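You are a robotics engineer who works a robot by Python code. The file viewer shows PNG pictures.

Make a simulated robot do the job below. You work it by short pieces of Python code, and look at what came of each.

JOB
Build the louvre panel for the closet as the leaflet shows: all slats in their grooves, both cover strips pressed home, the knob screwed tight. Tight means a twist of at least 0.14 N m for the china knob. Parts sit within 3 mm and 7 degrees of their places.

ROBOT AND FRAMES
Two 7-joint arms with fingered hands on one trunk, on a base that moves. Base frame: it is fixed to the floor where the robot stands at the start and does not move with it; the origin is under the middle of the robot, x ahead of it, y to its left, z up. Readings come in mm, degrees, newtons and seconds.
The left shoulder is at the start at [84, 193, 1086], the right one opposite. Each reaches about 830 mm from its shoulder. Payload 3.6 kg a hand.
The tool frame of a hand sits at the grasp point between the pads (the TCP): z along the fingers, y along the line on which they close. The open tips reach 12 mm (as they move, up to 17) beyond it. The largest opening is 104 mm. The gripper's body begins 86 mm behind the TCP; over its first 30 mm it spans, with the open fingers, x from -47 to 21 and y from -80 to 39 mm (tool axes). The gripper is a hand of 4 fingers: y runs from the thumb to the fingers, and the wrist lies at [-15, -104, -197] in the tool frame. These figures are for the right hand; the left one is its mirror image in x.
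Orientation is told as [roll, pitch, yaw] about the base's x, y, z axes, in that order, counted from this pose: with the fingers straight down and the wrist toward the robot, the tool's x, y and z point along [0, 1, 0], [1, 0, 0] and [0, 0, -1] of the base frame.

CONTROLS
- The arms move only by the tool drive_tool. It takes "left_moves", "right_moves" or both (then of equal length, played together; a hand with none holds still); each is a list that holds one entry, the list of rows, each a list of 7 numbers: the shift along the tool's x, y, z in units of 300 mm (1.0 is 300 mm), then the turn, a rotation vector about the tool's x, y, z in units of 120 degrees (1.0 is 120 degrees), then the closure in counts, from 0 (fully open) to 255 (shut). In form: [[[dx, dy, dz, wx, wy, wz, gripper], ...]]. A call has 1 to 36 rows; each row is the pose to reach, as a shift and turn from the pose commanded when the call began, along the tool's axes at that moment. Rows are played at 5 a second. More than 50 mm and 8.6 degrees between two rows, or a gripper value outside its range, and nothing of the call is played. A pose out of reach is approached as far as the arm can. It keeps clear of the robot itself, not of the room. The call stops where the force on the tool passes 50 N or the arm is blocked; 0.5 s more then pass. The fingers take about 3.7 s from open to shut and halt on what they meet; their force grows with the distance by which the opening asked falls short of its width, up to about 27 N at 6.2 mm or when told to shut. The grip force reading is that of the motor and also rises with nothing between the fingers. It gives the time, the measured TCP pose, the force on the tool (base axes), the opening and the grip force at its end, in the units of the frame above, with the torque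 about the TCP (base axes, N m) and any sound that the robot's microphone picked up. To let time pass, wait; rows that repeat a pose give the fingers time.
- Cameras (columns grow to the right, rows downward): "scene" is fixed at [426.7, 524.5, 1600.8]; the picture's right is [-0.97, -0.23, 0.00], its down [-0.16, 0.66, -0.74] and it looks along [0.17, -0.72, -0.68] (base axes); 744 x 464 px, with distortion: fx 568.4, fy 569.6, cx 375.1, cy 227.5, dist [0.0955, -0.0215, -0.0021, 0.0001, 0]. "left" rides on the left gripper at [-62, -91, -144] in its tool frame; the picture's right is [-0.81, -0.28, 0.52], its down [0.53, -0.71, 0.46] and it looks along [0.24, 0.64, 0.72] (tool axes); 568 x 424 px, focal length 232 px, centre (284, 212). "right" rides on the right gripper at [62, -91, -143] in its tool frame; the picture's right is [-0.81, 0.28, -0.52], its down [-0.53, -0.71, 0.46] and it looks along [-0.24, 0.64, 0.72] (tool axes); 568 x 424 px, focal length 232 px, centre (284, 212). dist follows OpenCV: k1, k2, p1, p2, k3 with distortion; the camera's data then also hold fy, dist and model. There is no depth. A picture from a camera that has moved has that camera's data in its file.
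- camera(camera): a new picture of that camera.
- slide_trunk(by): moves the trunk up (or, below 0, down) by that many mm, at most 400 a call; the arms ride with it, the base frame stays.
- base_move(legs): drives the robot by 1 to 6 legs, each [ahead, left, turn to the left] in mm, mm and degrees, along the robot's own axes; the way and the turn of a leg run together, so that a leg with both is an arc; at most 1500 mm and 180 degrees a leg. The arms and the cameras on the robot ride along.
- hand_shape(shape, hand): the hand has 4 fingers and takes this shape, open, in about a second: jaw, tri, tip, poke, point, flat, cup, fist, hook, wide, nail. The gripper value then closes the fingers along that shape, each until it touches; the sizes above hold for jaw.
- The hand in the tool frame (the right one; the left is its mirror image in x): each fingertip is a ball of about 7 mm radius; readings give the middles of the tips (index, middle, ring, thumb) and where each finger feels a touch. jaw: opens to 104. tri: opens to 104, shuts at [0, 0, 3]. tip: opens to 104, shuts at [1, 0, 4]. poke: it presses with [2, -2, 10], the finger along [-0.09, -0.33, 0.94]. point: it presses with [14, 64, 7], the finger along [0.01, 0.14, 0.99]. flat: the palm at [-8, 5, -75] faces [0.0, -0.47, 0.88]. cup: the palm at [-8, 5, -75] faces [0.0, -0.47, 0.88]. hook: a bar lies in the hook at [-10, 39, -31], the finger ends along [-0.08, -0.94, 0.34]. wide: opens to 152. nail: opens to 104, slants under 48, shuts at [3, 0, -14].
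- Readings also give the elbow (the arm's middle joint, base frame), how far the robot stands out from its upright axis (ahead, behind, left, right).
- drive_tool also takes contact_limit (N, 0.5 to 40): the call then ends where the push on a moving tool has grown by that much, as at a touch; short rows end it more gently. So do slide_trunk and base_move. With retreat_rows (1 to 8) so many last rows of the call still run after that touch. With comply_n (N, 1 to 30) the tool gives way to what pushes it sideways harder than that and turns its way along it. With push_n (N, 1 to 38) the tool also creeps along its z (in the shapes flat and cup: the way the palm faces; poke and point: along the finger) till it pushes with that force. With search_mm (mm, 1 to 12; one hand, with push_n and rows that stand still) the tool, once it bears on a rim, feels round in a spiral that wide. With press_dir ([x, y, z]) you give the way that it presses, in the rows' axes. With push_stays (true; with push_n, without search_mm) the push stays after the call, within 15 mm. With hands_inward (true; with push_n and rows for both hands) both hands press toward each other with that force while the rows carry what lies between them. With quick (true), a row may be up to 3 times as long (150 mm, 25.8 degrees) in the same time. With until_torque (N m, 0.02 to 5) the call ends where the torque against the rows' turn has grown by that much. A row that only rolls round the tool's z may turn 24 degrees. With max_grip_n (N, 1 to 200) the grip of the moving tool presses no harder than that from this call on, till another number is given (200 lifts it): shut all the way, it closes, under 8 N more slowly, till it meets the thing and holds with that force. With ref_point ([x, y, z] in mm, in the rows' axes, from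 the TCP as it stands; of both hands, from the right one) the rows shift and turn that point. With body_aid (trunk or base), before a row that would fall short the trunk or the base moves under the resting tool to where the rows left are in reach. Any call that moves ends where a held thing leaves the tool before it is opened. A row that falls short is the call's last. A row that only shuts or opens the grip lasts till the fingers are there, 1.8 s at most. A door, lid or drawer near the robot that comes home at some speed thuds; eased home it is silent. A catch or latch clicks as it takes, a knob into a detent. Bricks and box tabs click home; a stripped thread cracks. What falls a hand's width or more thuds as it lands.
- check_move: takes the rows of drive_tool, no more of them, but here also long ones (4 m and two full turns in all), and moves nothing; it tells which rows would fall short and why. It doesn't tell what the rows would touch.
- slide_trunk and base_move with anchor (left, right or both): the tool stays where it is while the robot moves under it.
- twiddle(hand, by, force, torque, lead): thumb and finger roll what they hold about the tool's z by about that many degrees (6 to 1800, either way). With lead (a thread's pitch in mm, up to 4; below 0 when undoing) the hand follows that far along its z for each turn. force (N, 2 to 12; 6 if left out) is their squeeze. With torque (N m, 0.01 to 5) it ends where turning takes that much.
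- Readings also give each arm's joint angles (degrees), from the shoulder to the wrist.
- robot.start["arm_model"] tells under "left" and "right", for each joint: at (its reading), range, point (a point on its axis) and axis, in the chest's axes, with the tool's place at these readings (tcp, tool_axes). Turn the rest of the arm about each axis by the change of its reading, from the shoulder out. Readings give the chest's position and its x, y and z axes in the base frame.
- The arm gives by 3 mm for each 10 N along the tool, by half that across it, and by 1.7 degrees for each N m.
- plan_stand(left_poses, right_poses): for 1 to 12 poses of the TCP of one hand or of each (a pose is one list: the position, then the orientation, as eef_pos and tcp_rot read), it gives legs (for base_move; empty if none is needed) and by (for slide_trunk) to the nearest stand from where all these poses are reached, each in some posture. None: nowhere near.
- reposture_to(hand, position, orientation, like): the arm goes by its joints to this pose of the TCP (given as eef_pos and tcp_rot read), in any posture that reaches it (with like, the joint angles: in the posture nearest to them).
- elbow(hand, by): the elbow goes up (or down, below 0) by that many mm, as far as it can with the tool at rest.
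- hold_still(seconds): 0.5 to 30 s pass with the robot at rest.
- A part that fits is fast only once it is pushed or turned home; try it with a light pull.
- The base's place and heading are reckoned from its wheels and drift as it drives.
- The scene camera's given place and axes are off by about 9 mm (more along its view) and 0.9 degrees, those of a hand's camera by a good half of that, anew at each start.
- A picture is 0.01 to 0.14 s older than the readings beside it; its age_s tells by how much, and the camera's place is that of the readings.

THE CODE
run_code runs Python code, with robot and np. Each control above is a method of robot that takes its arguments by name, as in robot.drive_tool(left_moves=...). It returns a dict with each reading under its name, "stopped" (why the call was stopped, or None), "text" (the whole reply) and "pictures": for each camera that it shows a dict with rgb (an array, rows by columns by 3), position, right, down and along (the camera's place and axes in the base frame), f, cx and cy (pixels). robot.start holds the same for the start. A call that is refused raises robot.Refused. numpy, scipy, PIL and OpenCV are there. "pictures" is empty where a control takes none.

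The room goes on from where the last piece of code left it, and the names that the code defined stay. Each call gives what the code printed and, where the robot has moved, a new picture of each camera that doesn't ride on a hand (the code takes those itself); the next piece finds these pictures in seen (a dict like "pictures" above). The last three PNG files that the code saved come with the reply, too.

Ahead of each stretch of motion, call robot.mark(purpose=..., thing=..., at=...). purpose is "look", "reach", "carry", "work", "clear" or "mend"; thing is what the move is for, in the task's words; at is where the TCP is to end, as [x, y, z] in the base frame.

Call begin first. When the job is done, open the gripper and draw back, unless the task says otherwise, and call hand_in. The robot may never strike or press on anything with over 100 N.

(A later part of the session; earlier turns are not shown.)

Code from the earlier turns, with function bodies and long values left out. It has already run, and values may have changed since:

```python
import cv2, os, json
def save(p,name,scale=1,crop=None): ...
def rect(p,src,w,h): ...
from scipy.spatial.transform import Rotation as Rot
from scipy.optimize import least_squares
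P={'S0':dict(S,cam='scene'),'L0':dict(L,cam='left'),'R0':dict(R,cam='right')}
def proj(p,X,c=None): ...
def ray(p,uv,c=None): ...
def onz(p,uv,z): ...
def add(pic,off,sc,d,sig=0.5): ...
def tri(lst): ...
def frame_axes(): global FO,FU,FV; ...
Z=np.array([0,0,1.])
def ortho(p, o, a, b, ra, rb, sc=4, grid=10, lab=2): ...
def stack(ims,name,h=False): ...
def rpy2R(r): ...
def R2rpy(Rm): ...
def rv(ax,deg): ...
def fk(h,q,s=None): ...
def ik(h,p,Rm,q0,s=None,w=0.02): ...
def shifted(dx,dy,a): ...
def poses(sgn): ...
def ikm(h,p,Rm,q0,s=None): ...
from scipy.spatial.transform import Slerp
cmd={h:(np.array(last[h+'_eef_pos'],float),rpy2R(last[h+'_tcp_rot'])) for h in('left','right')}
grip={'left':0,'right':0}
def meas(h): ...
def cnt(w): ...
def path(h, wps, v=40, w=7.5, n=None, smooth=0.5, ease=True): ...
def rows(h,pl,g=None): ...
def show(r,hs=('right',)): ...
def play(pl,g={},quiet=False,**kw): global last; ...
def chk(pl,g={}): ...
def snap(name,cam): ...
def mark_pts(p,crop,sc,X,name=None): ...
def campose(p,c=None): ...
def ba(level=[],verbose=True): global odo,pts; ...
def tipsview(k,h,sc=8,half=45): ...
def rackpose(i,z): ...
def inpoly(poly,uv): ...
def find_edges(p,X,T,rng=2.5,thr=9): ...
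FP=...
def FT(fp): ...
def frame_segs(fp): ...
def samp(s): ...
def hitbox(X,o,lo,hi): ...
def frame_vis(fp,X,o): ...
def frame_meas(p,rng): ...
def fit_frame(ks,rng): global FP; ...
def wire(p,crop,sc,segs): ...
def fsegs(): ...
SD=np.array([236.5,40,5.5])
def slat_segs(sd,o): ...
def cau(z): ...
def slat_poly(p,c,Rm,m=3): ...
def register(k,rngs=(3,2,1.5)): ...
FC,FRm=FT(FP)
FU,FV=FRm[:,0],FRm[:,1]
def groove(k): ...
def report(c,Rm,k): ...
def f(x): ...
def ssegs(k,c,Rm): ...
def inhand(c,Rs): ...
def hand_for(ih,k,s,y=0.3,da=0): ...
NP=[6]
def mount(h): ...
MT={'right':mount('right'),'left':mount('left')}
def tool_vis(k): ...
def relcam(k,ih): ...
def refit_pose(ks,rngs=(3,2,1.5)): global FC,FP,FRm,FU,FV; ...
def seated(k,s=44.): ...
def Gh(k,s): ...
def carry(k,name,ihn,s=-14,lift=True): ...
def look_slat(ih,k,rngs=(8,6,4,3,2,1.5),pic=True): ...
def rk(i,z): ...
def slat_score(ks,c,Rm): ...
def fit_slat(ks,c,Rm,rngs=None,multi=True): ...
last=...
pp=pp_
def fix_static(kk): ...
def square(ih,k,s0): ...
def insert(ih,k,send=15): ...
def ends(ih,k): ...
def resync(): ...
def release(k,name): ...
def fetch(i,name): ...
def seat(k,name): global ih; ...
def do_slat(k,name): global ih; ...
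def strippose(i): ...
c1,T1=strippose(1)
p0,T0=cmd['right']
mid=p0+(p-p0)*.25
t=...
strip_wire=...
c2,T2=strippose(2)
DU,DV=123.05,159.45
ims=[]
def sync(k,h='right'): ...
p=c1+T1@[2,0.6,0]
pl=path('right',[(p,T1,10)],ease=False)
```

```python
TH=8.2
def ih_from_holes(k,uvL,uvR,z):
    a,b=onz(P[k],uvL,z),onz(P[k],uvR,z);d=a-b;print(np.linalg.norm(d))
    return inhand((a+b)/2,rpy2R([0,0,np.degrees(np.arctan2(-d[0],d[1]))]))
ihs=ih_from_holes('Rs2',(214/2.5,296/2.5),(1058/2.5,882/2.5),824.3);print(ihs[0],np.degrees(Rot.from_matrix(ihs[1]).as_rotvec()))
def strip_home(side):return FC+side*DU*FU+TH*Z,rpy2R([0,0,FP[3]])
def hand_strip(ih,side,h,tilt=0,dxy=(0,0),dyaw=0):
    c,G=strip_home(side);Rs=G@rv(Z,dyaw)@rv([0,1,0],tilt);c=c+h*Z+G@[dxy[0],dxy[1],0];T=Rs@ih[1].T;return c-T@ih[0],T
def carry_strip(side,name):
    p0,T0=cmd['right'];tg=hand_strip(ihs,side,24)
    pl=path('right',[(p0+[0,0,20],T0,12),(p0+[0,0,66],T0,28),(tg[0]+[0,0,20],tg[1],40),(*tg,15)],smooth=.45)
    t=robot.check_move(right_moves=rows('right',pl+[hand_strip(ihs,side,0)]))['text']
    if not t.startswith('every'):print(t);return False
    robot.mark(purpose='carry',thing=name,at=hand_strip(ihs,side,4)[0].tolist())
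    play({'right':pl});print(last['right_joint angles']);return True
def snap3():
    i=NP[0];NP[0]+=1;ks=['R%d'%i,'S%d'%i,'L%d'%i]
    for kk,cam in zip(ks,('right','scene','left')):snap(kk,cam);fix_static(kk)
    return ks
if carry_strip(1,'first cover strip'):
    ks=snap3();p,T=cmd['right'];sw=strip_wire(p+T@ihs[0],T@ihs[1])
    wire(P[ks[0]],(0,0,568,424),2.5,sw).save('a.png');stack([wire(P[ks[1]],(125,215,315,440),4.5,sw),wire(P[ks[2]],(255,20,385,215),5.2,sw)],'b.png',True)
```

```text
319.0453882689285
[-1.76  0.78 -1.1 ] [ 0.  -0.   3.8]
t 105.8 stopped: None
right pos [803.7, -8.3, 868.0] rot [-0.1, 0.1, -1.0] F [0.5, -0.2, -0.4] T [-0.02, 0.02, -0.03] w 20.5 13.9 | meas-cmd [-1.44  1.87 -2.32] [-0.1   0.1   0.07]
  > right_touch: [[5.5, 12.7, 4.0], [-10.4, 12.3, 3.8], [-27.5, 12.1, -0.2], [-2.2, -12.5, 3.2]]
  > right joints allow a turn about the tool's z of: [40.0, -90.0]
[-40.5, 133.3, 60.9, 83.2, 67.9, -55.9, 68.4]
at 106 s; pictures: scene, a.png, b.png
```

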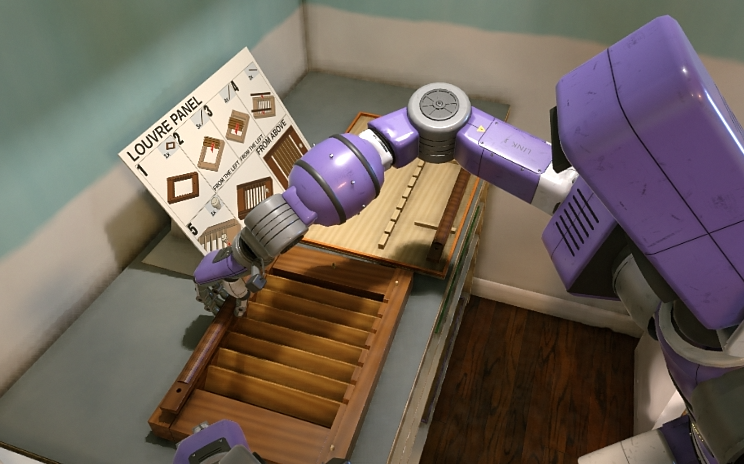

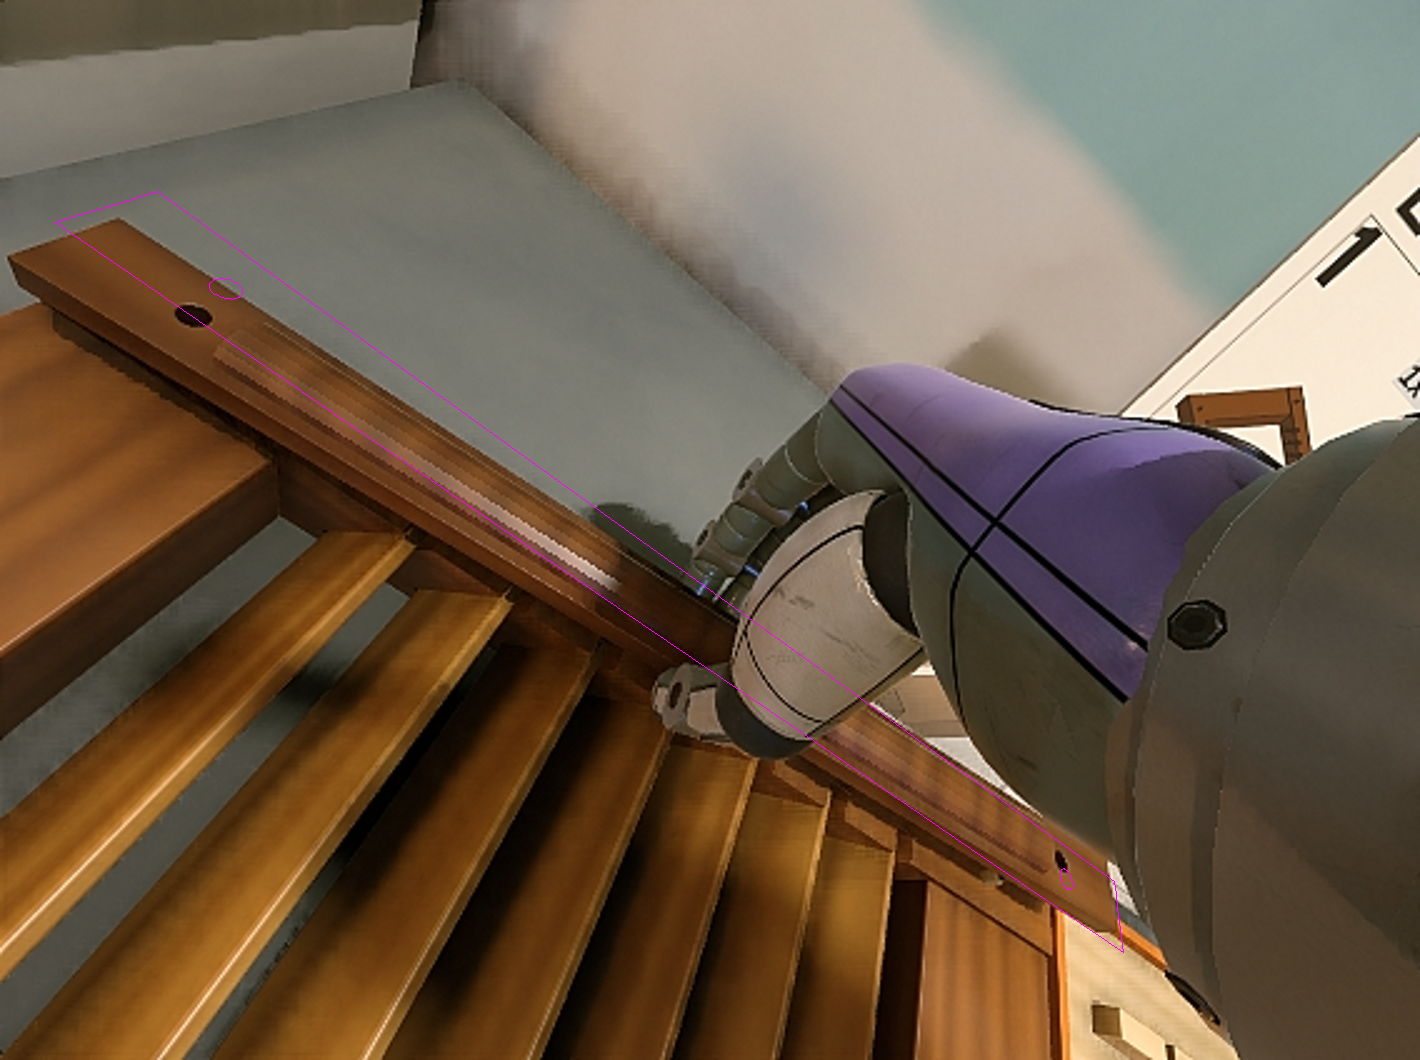

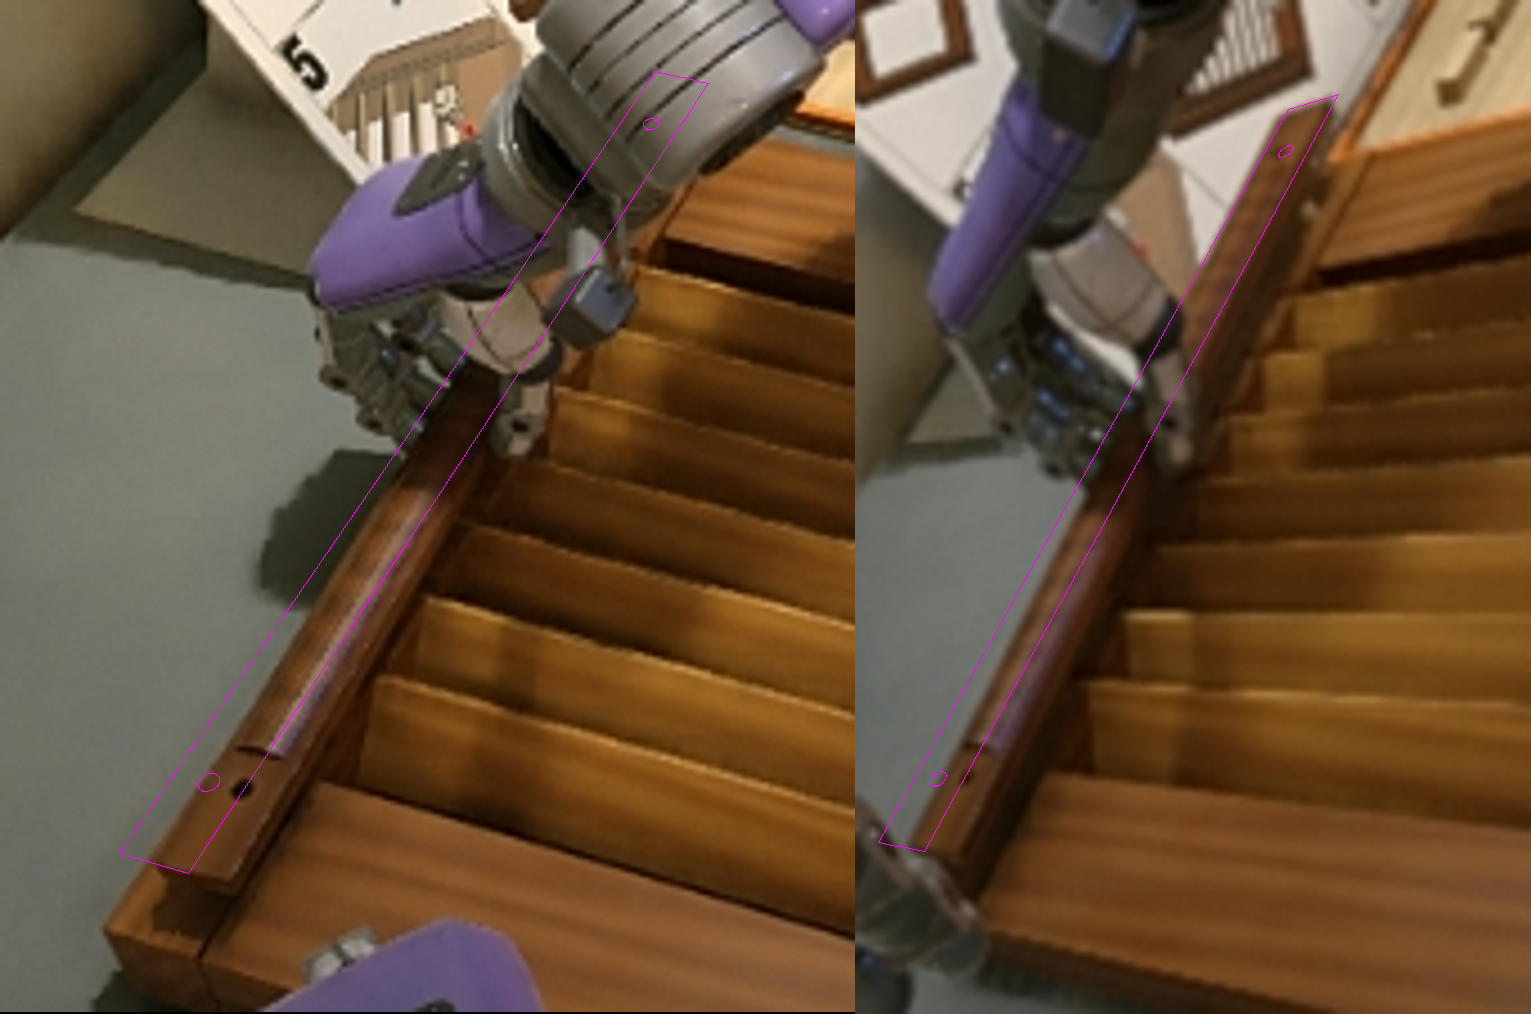

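```python
SL,SW,HR=189.3,12.2,3.4
def strip_segs(o):
    s=[([-SL,e*SW,0],[SL,e*SW,0],45) for e in(1,-1)]+[([e*SL,-SW,0],[e*SL,SW,0],8) for e in(1,-1)]
    if abs(o[1])>SW+30:s.append(([-SL,np.sign(o[1])*SW,TH],[SL,np.sign(o[1])*SW,TH],20))
    for e in(1,-1):
        H=[[e*DV+HR*1.02*np.cos(a),HR*1.02*np.sin(a),0] for a in np.linspace(0,2*np.pi,17)];s+=[(H[i],H[i+1],1) for i in range(16)]
    return s
def box_poly(p,c,Rm,lo,hi):
    X=np.array([[a,b,e] for a in(lo[0],hi[0]) for b in(lo[1],hi[1]) for e in(lo[2],hi[2])],float)@Rm.T+c
    return cv2.convexHull(np.float32(proj(p,X)))[:,0]
def arm_masks(p,h='right'):
    q,T=cmd[h];sx=1 if h=='right' else -1
    m=[box_poly(p,q,T,[-40*sx,-45,-130],[18*sx,48,12]),box_poly(p,q,T,[-60*sx,-150,-240],[80*sx,-20,-110])]
    el=np.array(last[h+'_elbow']);w=q+T@[-15*sx,-104,-197]
    if ((el-p['position'])@p['along'])>120:m.append(cv2.convexHull(np.float32(proj(p,np.array([x+d*s*62 for x in(el,w) for d in np.eye(3) for s in(1,-1)]))))[:,0])
    return m
def blob(p,uv,r):
    g=p['rgb'].astype(float).sum(2);uv=np.array(uv,float)
    for _ in range(4):
        yy,xx=np.mgrid[:g.shape[0],:g.shape[1]]+.5;d=np.hypot(xx-uv[0],yy-uv[1]);m=d<r
        bg=np.median(g[(d>=r*.8)&(d<r*1.1)]);lo=np.percentile(g[m],5);w=np.clip((bg-g-.3*(bg-lo))/(.4*(bg-lo)+1e-6),0,1)*m
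        uv=np.array([(w*xx).sum(),(w*yy).sum()])/w.sum()
    return uv
def fit_strip(ks,c,Rm,holes=[],rngs=(3,2,1.5,1.5)):
    Rp=Rm.copy()
    for rng in ([None] if holes else [])+list(rngs):
        M={}
        for k in (ks if rng else []):
            X,T=samp(strip_segs(Rm.T@(campose(P[k])[0]-c)));ok,e,n=find_edges(P[k],X@Rm.T+c,T@Rm.T,rng if k[0]=='R' else max(1.2,rng/2),6);M[k]=(X[ok],e[ok],n[ok])
        def f(x):
            R2=Rm@cv2.Rodrigues(np.radians(x[3:6]))[0];r=[x[:3]/10,np.degrees(cv2.Rodrigues(Rp.T@R2)[0].ravel())/[2,10,10]]
            for k,(X,e,n) in M.items():r.append(cau(((proj(P[k],X@R2.T+c+x[:3])-e)*n).sum(1)/(.25*rng)))
            for k,sg,uv in holes:r.append((proj(P[k],R2@[sg*DV,0,0]+c+x[:3])-uv)/.4)
            return np.concatenate(r)
        s=least_squares(f,np.zeros(6));c=c+s.x[:3];Rm=Rm@cv2.Rodrigues(np.radians(s.x[3:6]))[0]
    print('strip fit',[len(m[0]) for m in M.values()],round(np.median(np.abs(s.fun))*.25*rng,2),round(np.percentile(np.abs(s.fun),85)*.25*rng,2))
    return c,Rm
def hole_err(c,Rm,side):
    g,G=strip_home(side);return np.array([(G.T@(c+Rm@[e*DV,0,TH]-g)-[e*DV,0,TH])*[1,1,-1] for e in(1,-1)])
def sreport(c,Rm,side):
    a,b=inhand(c,Rm);print('in hand',a,np.degrees(Rot.from_matrix(b).as_rotvec()),'| holes (along, across, up)',*hole_err(c,Rm,side),'rot',np.degrees(Rot.from_matrix(strip_home(side)[1].T@Rm).as_rotvec()))
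def measure_strip(ks,c,Rm,side,holes=[],extra=[],rngs=(3,2,1.5,1.5)):
    if holes:
        for k in ks:P[k]['mask']=arm_masks(P[k]) if k[0]!='R' else []
        c,Rm=fit_strip(ks,c,Rm,holes,(3,))
    for k in ks:P[k]['mask']=[box_poly(P[k],c,Rm,[-SL-2,-SW-2,-3],[SL+2,SW+2,TH+1]),box_poly(P[k],FC,FRm,[-108,-118,-30],[108,112,0])]+(arm_masks(P[k]) if k[0]!='R' else [])+[box_poly(P[k],*x,[-SL-2,-SW-2,-3],[SL+2,SW+2,TH+1]) for x in extra]
    refit_pose(ks)
    for k in ks:P[k]['mask']=arm_masks(P[k]) if k[0]!='R' else []
    c,Rm=fit_strip(ks,c,Rm,holes,rngs);sreport(c,Rm,side)
    sw=lambda k:[(Rm@a+c,Rm@b+c,(255,0,255)) for a,b,_ in strip_segs(Rm.T@(campose(P[k])[0]-c))]
    wire(P[ks[0]],(0,60,480,424),3,sw(ks[0])+fsegs()[:9]+fsegs()[51:60]).save('a.png')
    ims=[]
    for k in ks[1:]:
        uv=proj(P[k],np.array([c+Rm[:,0]*e*SL for e in(1,-1)]));lo=(uv.min(0)-18).astype(int);hi=(uv.max(0)+18).astype(int);ims.append(wire(P[k],(*lo,*hi),1000/(hi-lo).max(),sw(k)))
    stack(ims,'b.png',True)
    return c,Rm
holes=[(ks[0],1,blob(P[ks[0]],(193/2.5,315/2.5),10)),(ks[0],-1,blob(P[ks[0]],(1061/2.5,860/2.5),6)),(ks[1],1,blob(P[ks[1]],(125+241/4.5,215+788/4.5),4))];print(holes)
c,Rs=measure_strip(ks,p+T@ihs[0],T@ihs[1],1,holes)
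sreport(*fit_strip([ks[0],ks[1]],c,Rs,holes),1);sreport(*fit_strip([ks[0],ks[2]],c,Rs,holes[:2]),1)
```

```text
[('R30', 1, array([ 77.41, 126.47])), ('R30', -1, array([424.42, 344.68])), ('S30', 1, array([178.86, 390.5 ]))]
strip fit [128, 70, 61] 0.29 0.58
frame [683.33  -1.38 839.22  -4.83] [35, 88, 114] 0.17 [ 1.11  1.14  0.52 -0.09  0.13 -0.06]
strip fit [124, 68, 61] 0.17 0.42
in hand [-4.11 -1.6   1.44] [-2.6  -0.43  1.01] | holes (along, across, up) [-2.94 -9.52 20.33] [-2.56  5.74 22.6 ] rot [-2.62 -0.35 -2.75]
strip fit [125, 68] 0.16 0.42
in hand [-4.   -1.56  1.49] [-2.8  -0.48  1.03] | holes (along, across, up) [-2.83 -9.4  20.15] [-2.46  5.73 22.68] rot [-2.81 -0.39 -2.73]
strip fit [124, 60] 0.15 0.42
in hand [-4.44 -1.68  1.32] [-2.44 -0.31  0.93] | holes (along, across, up) [-3.26 -9.83 20.77] [-2.87  5.87 22.39] rot [-2.45 -0.23 -2.83]
at 106 s; pictures: a.png, b.png
```

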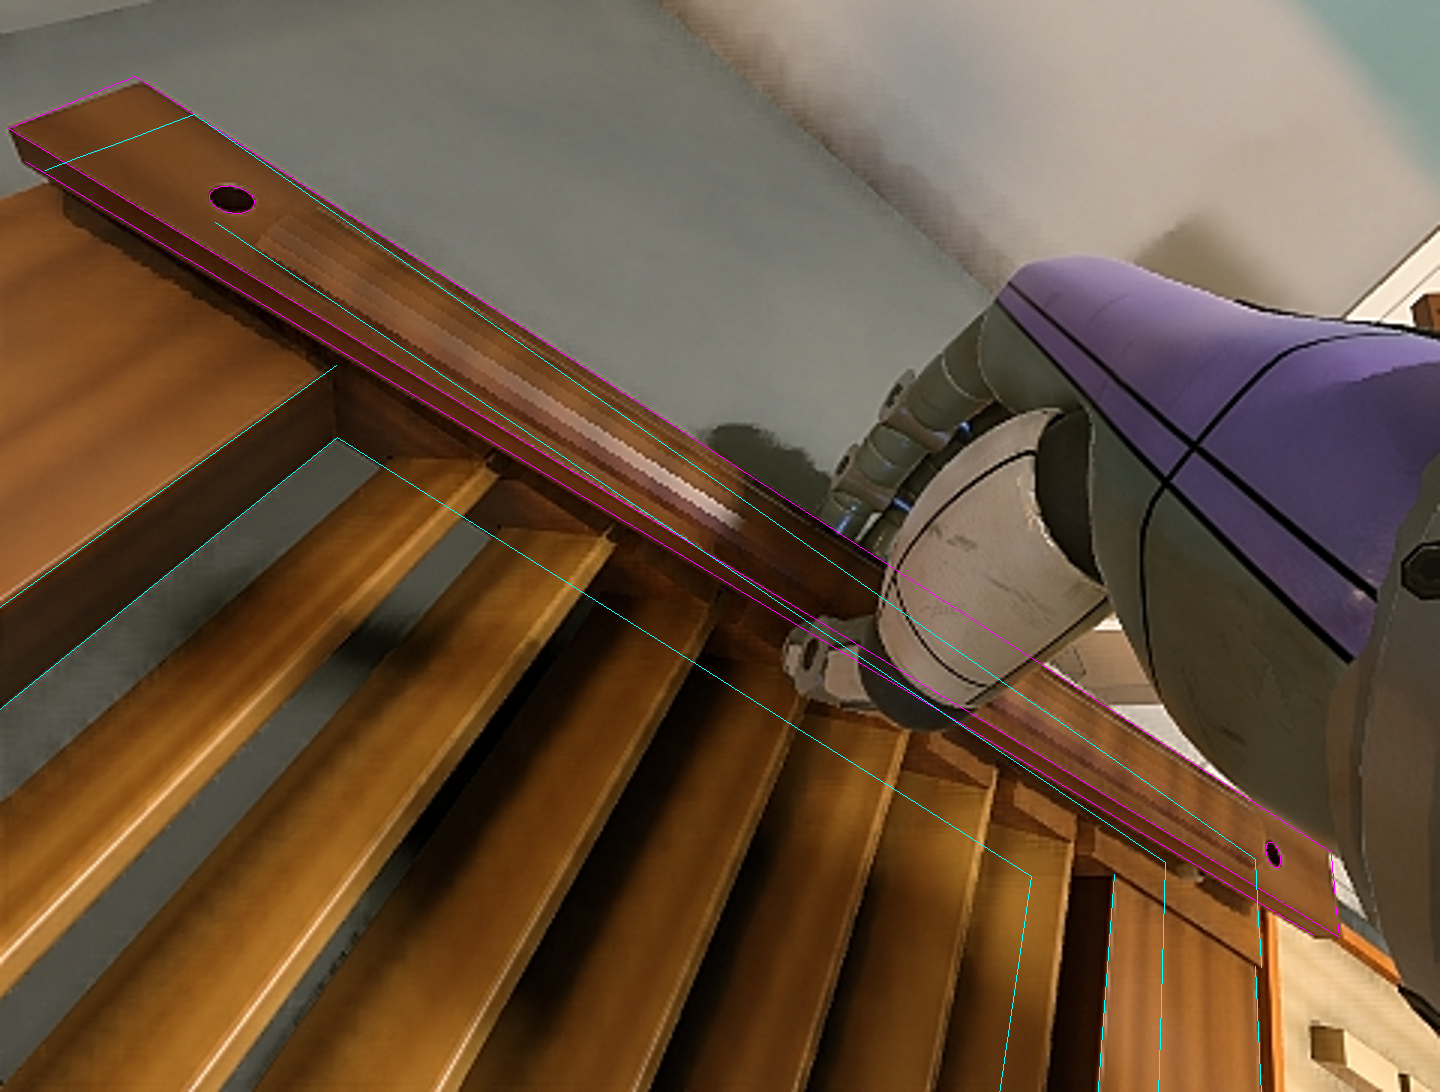

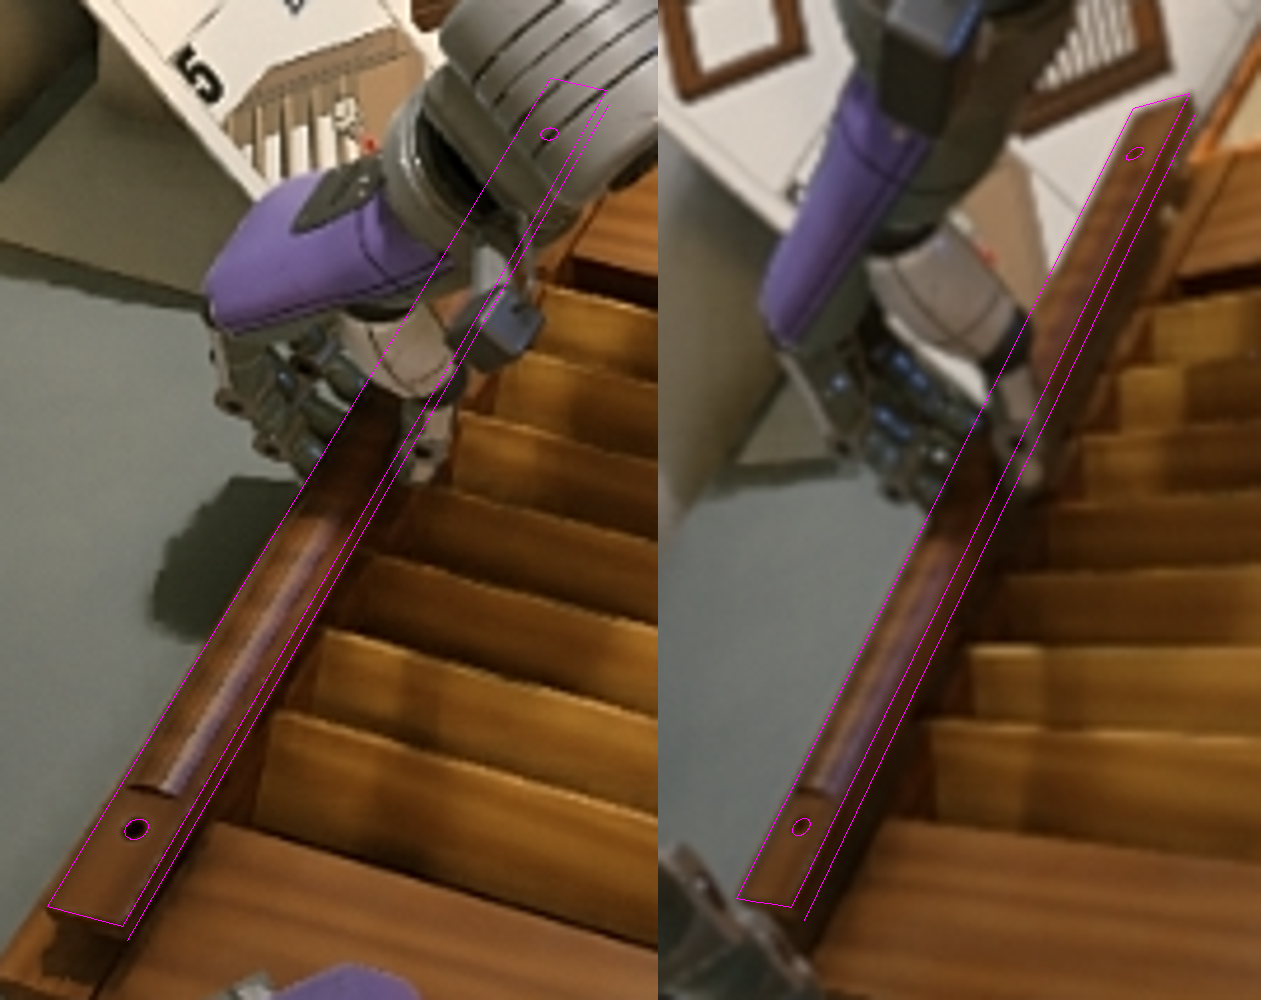

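```python
def bright(p,uv,r):
    g=p['rgb'].astype(float)[...,1:].sum(2);uv=np.array(uv,float);yy,xx=np.mgrid[:g.shape[0],:g.shape[1]]+.5
    for _ in range(3):
        d=np.hypot(xx-uv[0],yy-uv[1]);m=d<r;bg=np.median(g[(d>=r)&(d<r+2)]);hi=g[m].max();w=np.clip((g-bg-.45*(hi-bg))/(.3*(hi-bg)),0,1)*m
        uv=np.array([(w*xx).sum(),(w*yy).sum()])/w.sum()
    return uv
for (a,b),kk in[((1,-1),['Ra','Rr2','Rr3','Ss1','Ls1']),((-1,-1),['Ra','Ss1','Ls1']),((1,1),['Ss1','Ls1','Rr7']),((-1,1),['Ss1','Ls1'])]:
    d=FC+a*DU*FU+b*DV*FV+7.5*Z
    print((a,b),[(FRm.T@(onz(P[k],bright(P[k],proj(P[k],d),5 if k[0]=='R' else 3),d[2])-d))[:2] for k in kk])
SL=189.0;ihs=inhand(c,Rs)
play({'right':[hand_strip(ihs,1,15),hand_strip(ihs,1,11)]})
ks=snap3();p,T=cmd['right'];c,Rs=measure_strip(ks,p+T@ihs[0],T@ihs[1],1,rngs=(5,4,3,2,1.5,1.5))
```

```text
(1, -1) [array([-0.04,  0.34]), array([0.18, 0.24]), array([0.28, 0.08]), array([-0.4 , -0.06]), array([-1.71,  1.17])]
(-1, -1) [array([-0.22,  0.13]), array([-0.58, -0.07]), array([-0.6 ,  0.36])]
(1, 1) [array([ 0.13, -0.55]), array([-0.35, -0.82]), array([ 0.17, -0.48])]
(-1, 1) [array([0.28, 0.2 ]), array([ 0.21, -0.98])]
t 106.6 stopped: None
right pos [805.3, -6.3, 857.3] rot [0.5, 2.8, -3.7] F [-0.2, -0.1, 0.0] T [0.01, 0.0, 0.02] w 20.5 14.1 | meas-cmd [-2.58  1.47 -2.52] [0.06 0.2  0.11]
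  > right_touch: [[4.3, 12.9, 4.9], [-9.7, 12.0, 4.7], [-27.8, 11.5, -0.2], [-1.1, -12.8, 2.6]]
  > right joints allow a turn about the tool's z of: [40.0, -80.0]
frame [683.32  -1.45 839.22  -4.83] [17, 88, 109] 0.17 [-0.14 -0.14  0.3   0.   -0.    0.04]
strip fit [125, 70, 67] 0.19 0.45
in hand [-2.87 -2.47  1.52] [-2.23  0.33  1.03] | holes (along, across, up) [ 1.39 -0.83 13.07] [ 1.41 -1.05  8.87] rot [0.38 0.75 0.04]
at 107 s; pictures: scene, a.png, b.png
```

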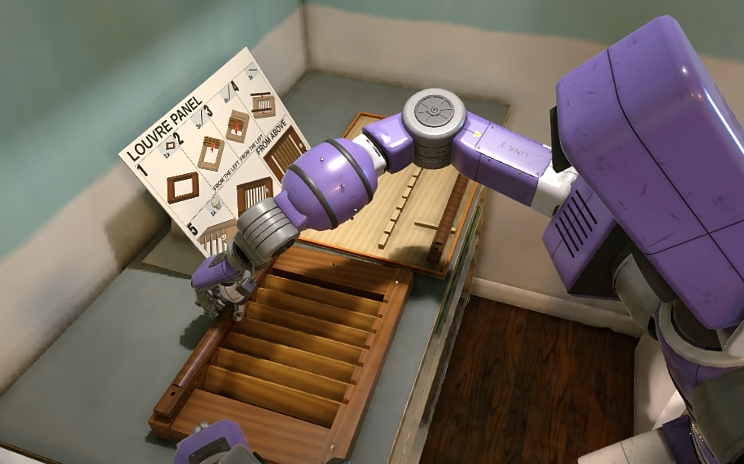

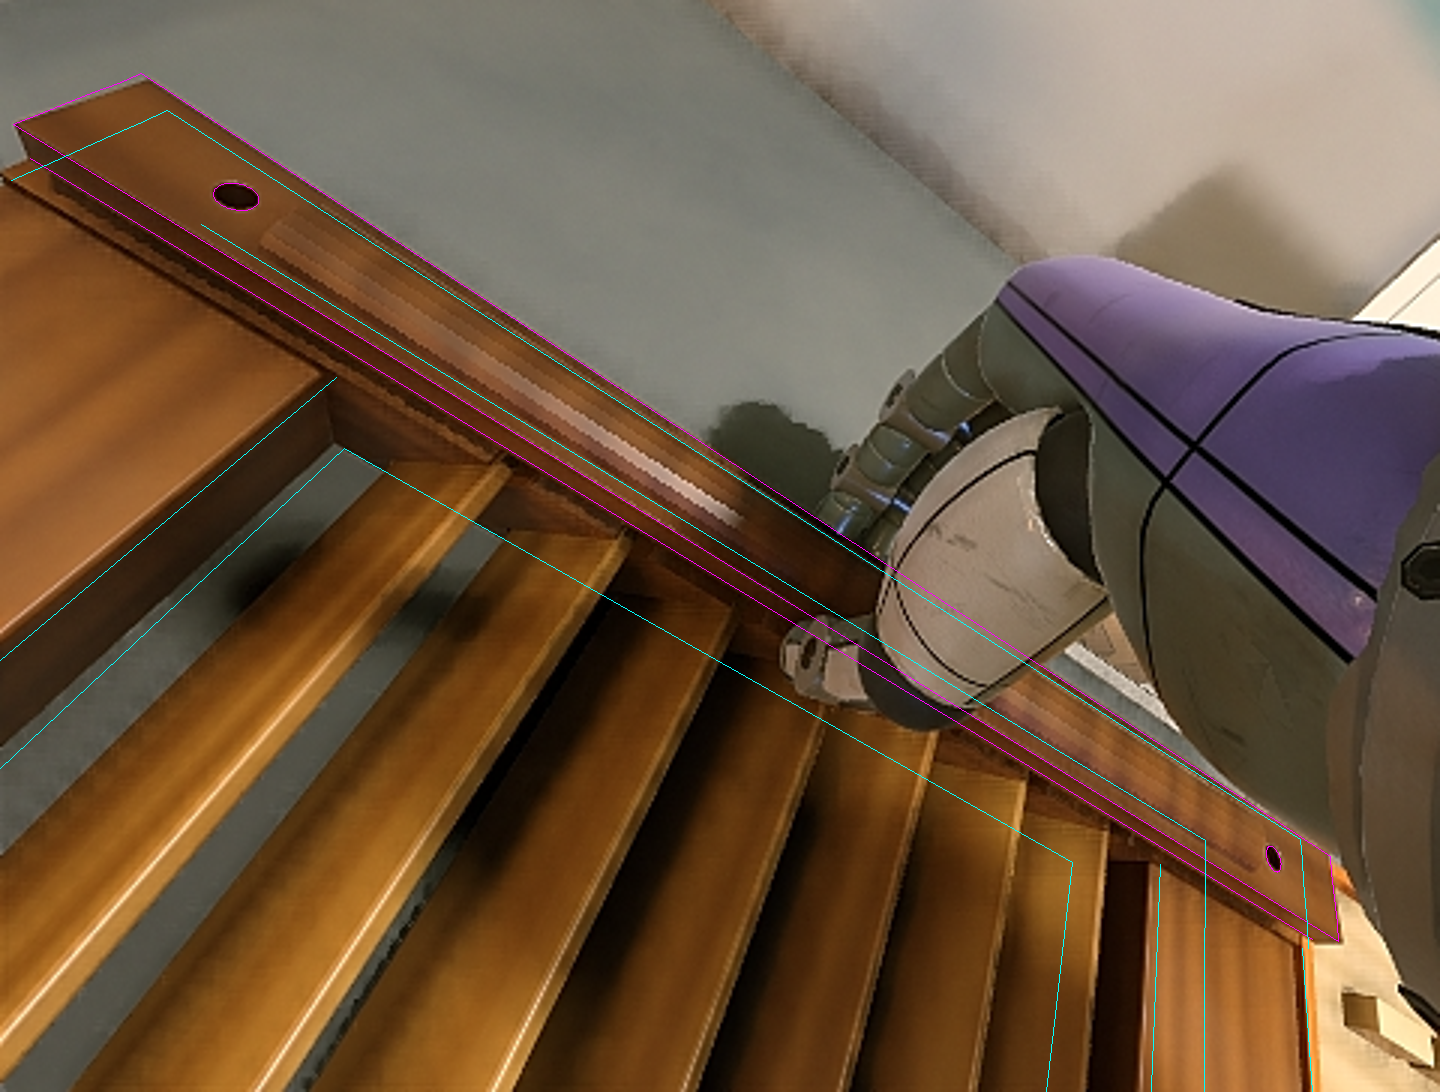

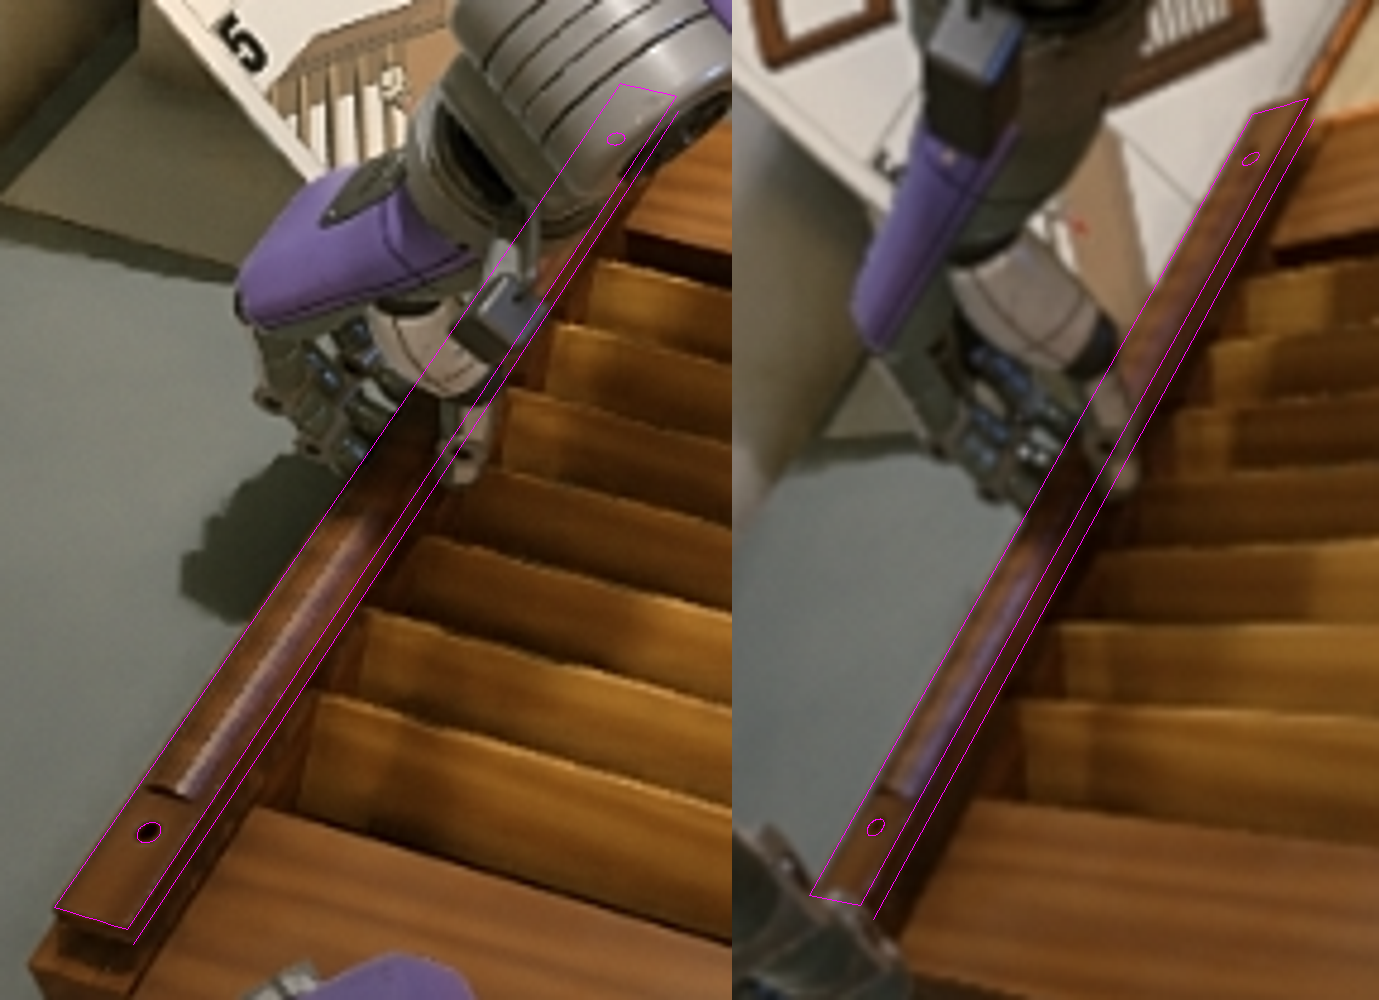

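```python
DU,DV=123.2,159.25;SL=188.7
def predict_dc(k,kp):
    pv,Tv=tool_vis(kp);p0,T0=P[kp]['cmd']['right'];p1,T1_=P[k]['cmd']['right'];D=T1_@T0.T
    pv,Tv=p1+D@(pv-p0),D@Tv;t,M=MT['right'];campose(P[k]);Rm=P[k]['Rm']
    return np.r_[Rm.T@(pv+Tv@t-P[k]['position']),np.degrees(Rot.from_matrix(Rm.T@Tv@M).as_rotvec())]
def static_pts(p,masks,rng):
    p['mask']=masks+[box_poly(p,FC,FRm,[-108,-116,-30],[108,100,-2])]
    X,_=samp(frame_segs(FP));ok,e,n=frame_meas(p,rng);X=(X@FRm.T+FC)[ok]
    p['mask']=masks;o=campose(p)[0]
    for j in range(1,8):
        cs,G=seated(j,42.2);cs=cs-G[:,1]*.6;sg=[([-105,*a[1:]],[105,*b[1:]],10) for a,b,_ in slat_segs(SD,G.T@(o-cs))[:2] if a[2]<0]
        if not sg:continue
        Y,T=samp(sg);Y=Y@G.T+cs;ok,e2,n2=find_edges(p,Y,T@G.T,rng);X=np.r_[X,Y[ok]];e=np.r_[e,e2[ok]];n=np.r_[n,n2[ok]]
    p['mask']=[];return X,e,n
def joint_strip(ks,c,Rm,side,kp=None,extra=[],rngs=(6,4,3,2,1.5,1.5),other=None):
    kr=ks[0];p=P[kr];d0=predict_dc(kr,kp) if kp else p.get('dc',np.zeros(6)).copy();p['dc']=d0.copy();Rp=Rm.copy()
    for rng in rngs:
        st_=static_pts(p,[box_poly(p,*x,[-SL-1,-SW-1,-3],[SL+1,SW+1,TH+1]) for x in [(c,Rm)]+extra],rng);M={}
        for k in ks:
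            P[k]['mask']=arm_masks(P[k]) if k[0]!='R' else []
            X,T=samp(strip_segs(Rm.T@(campose(P[k])[0]-c)));ok,e,n=find_edges(P[k],X@Rm.T+c,T@Rm.T,rng if k[0]=='R' else max(1.2,rng/2),6);M[k]=(X[ok],e[ok],n[ok])
        def f(x):
            R2=Rm@cv2.Rodrigues(np.radians(x[3:6]))[0];p['dc']=x[6:];r=[x[:3]/10,np.degrees(cv2.Rodrigues(Rp.T@R2)[0].ravel())/[2,10,10],(x[6:]-d0)/pp/1.5]
            for k,(X,e,n) in M.items():r.append(cau(((proj(P[k],X@R2.T+c+x[:3])-e)*n).sum(1)/(.25*rng)))
            r.append(cau(((proj(p,st_[0])-st_[1])*st_[2]).sum(1)/(.33*rng)))
            return np.concatenate(r)
        s=least_squares(f,np.r_[np.zeros(6),p['dc']]);f(s.x);c=c+s.x[:3];Rm=Rm@cv2.Rodrigues(np.radians(s.x[3:6]))[0]
    print('joint',len(st_[0]),[len(m[0]) for m in M.values()],round(np.median(np.abs(s.fun))*.25*rng,2),'dc',p['dc'],'pred',d0);sreport(c,Rm,side)
    sw=lambda k:[(Rm@a+c,Rm@b+c,(255,0,255)) for a,b,_ in strip_segs(Rm.T@(campose(P[k])[0]-c))]
    wire(p,(0,60,480,424),3,sw(kr)+fsegs()[:9]+fsegs()[51:60]).save('a.png');ims=[]
    for k in ks[1:]:
        uv=proj(P[k],np.array([c+Rm[:,0]*e*SL for e in(1,-1)]));lo=(uv.min(0)-18).astype(int);hi=(uv.max(0)+18).astype(int);ims.append(wire(P[k],(*lo,*hi),1000/(hi-lo).max(),sw(k)))
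    stack(ims,'b.png',True);return c,Rm
pa,Ta=P['R30']['cmd']['right'];keep=cmd['right'];cmd['right']=(pa,Ta)
joint_strip(['R30','S30','L30'],pa+Ta@ihs[0],Ta@ihs[1],1);cmd['right']=keep
c,Rs=joint_strip(ks,p+T@ihs[0],T@ihs[1],1,'R30')
```

```text
joint 71 [126, 68, 61] 0.16 dc [ 1.63  1.44  0.47 -0.07  0.08 -0.  ] pred [ 1.11  1.14  0.52 -0.09  0.13 -0.06]
in hand [-3.92 -1.7   1.34] [-2.65 -0.52  1.12] | holes (along, across, up) [-2.69 -9.44 20.2 ] [-2.34  5.17 22.94] rot [-2.67 -0.43 -2.64]
joint 53 [128, 70, 64] 0.16 dc [ 1.72  0.46  0.22 -0.21  0.19 -0.05] pred [ 1.21 -0.17  0.94 -0.23  0.31 -0.04]
in hand [-3.83 -2.52  1.05] [-2.63 -0.53  1.51] | holes (along, across, up) [ 0.31  0.35 11.14] [ 0.32 -2.43 11.73] rot [-0.03 -0.11  0.5 ]
at 107 s; pictures: a.png, b.png
```

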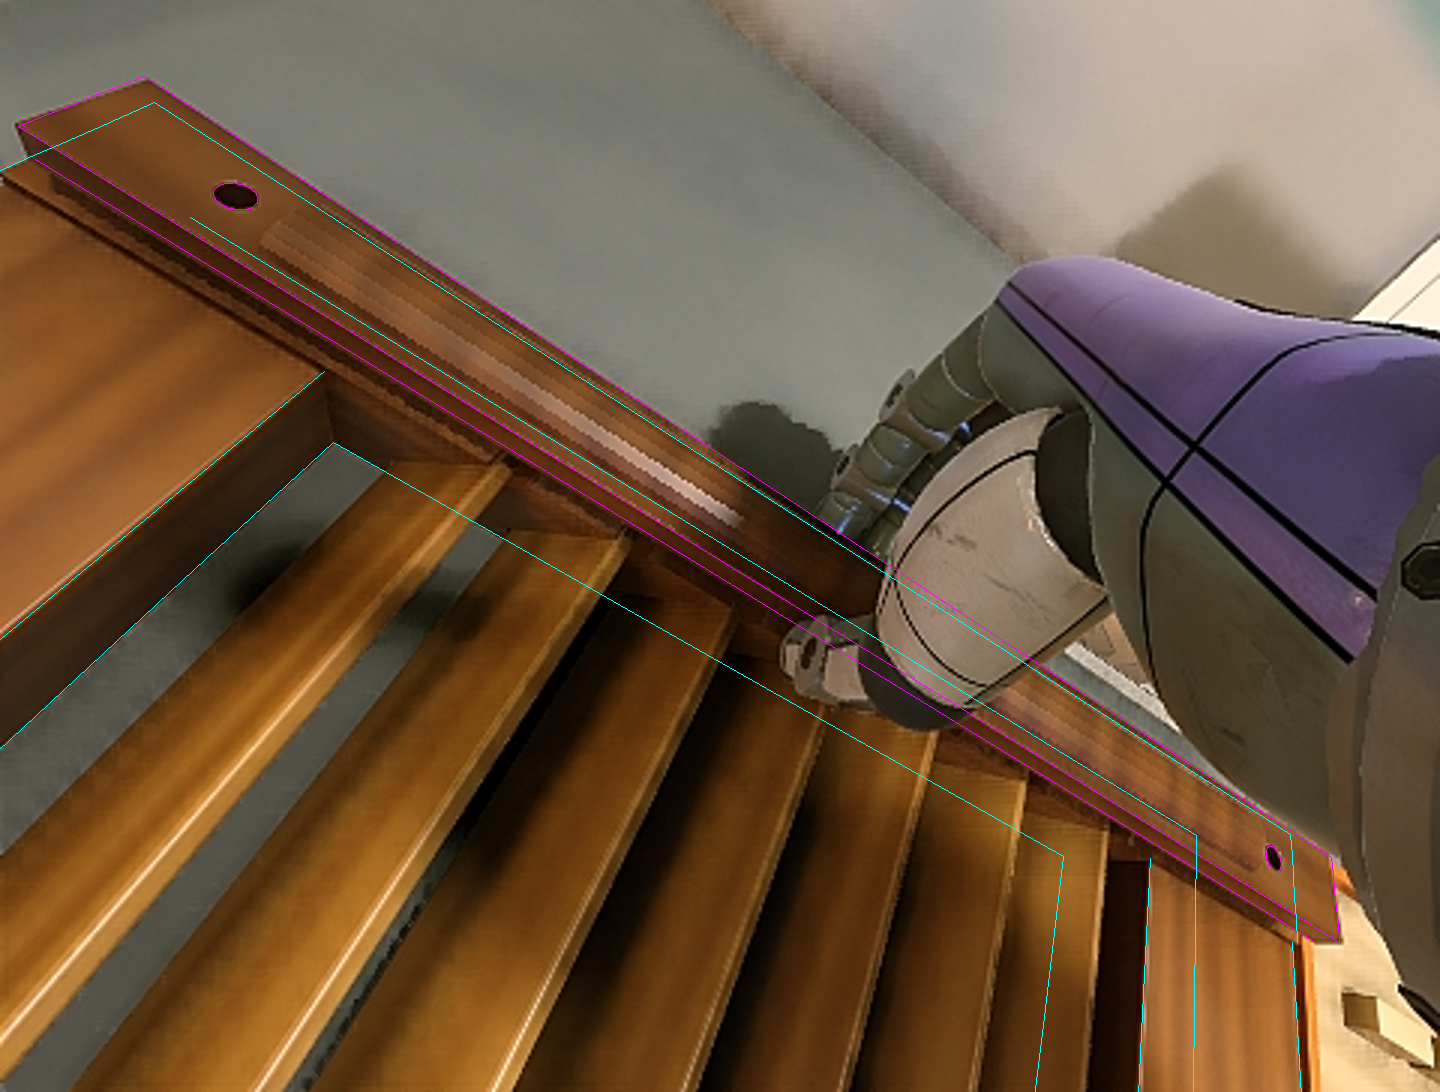

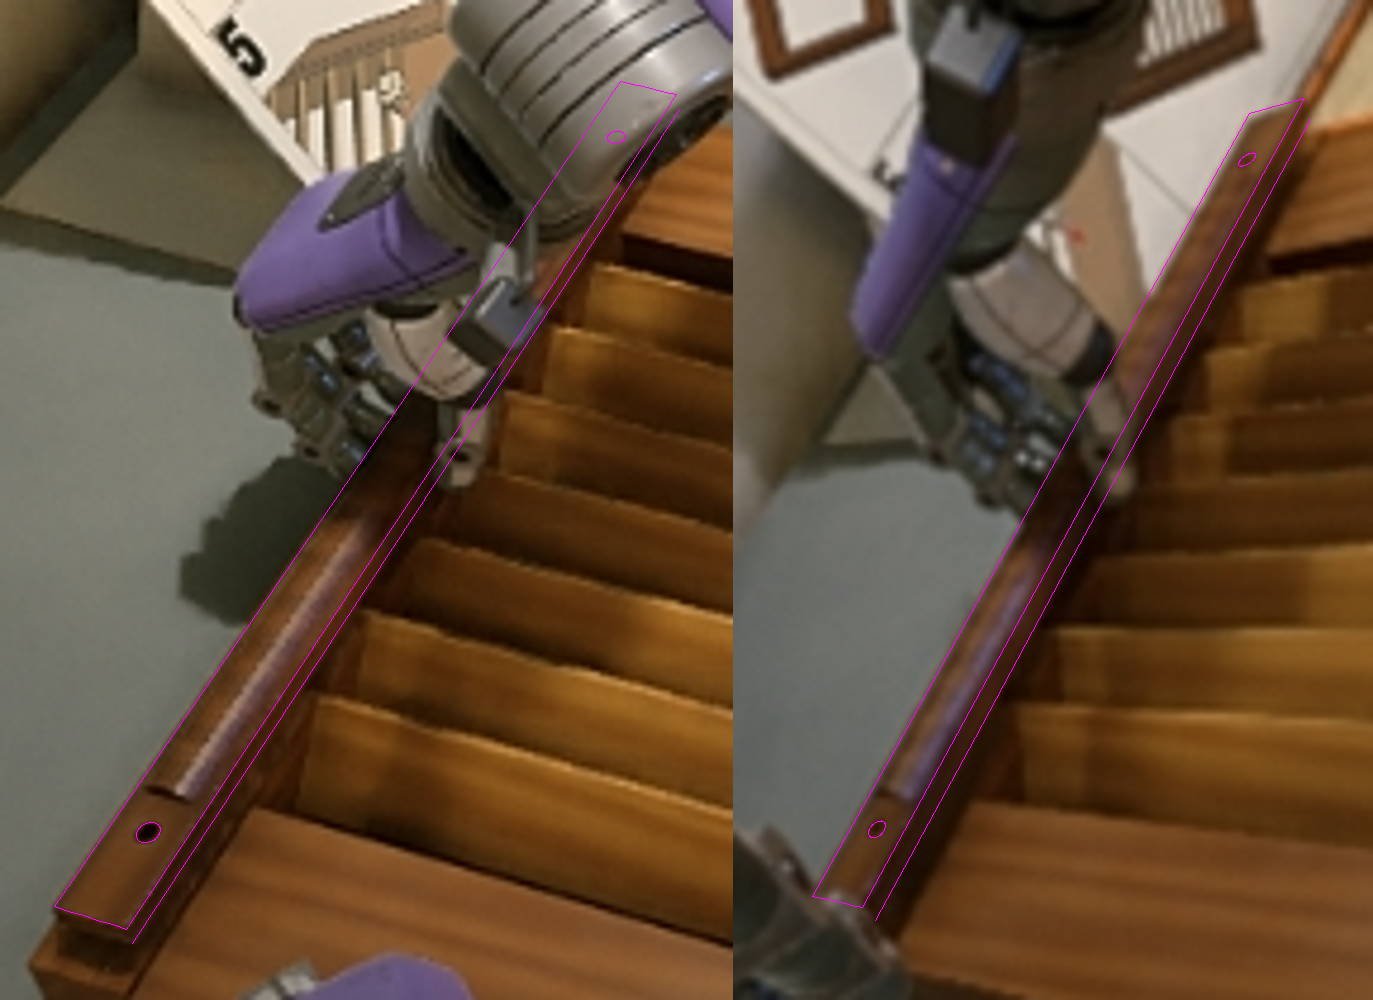

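```python
ihs=inhand(c,Rs);kp=ks[0]
play({'right':[hand_strip(ihs,1,h) for h in(10,8.7,7.3,5.8,4.3)]},contact_limit=4)
ks=snap3();p,T=cmd['right']
if last['stopped']:
    pv,Tv=tool_vis(kp);ihv=(Tv.T@(c-pv),Tv.T@Rs);c,Rs=joint_strip(ks,p+T@ihv[0],T@ihv[1],1)
else:c,Rs=joint_strip(ks,p+T@ihs[0],T@ihs[1],1,kp)
```

```text
t 107.9 stopped: None
right pos [805.9, -6.3, 852.3] rot [0.7, 2.8, -3.2] F [-0.7, -0.2, 1.7] T [-0.02, -0.07, -0.02] w 20.5 13.8 | meas-cmd [-2.96  1.86 -0.38] [0.15 0.17 0.1 ]
  > right_touch: [[5.9, 13.6, 5.3], [-9.4, 11.3, 4.0], [-28.0, 12.1, -0.1], [-1.0, -14.0, 3.1]]
  > right joints allow a turn about the tool's z of: [40.0, -80.0]
joint 50 [129, 68, 58] 0.17 dc [ 1.69  0.59  0.59 -0.15  0.02 -0.04] pred [ 0.6   1.26  1.78 -0.17 -0.01 -0.04]
in hand [-4.17 -2.59 -0.71] [-3.77 -0.18  1.45] | holes (along, across, up) [-0.31  0.05  7.06] [-0.3   0.31  5.06] rot [-1.13  0.36 -0.04]
at 108 s; pictures: scene, a.png, b.png
```

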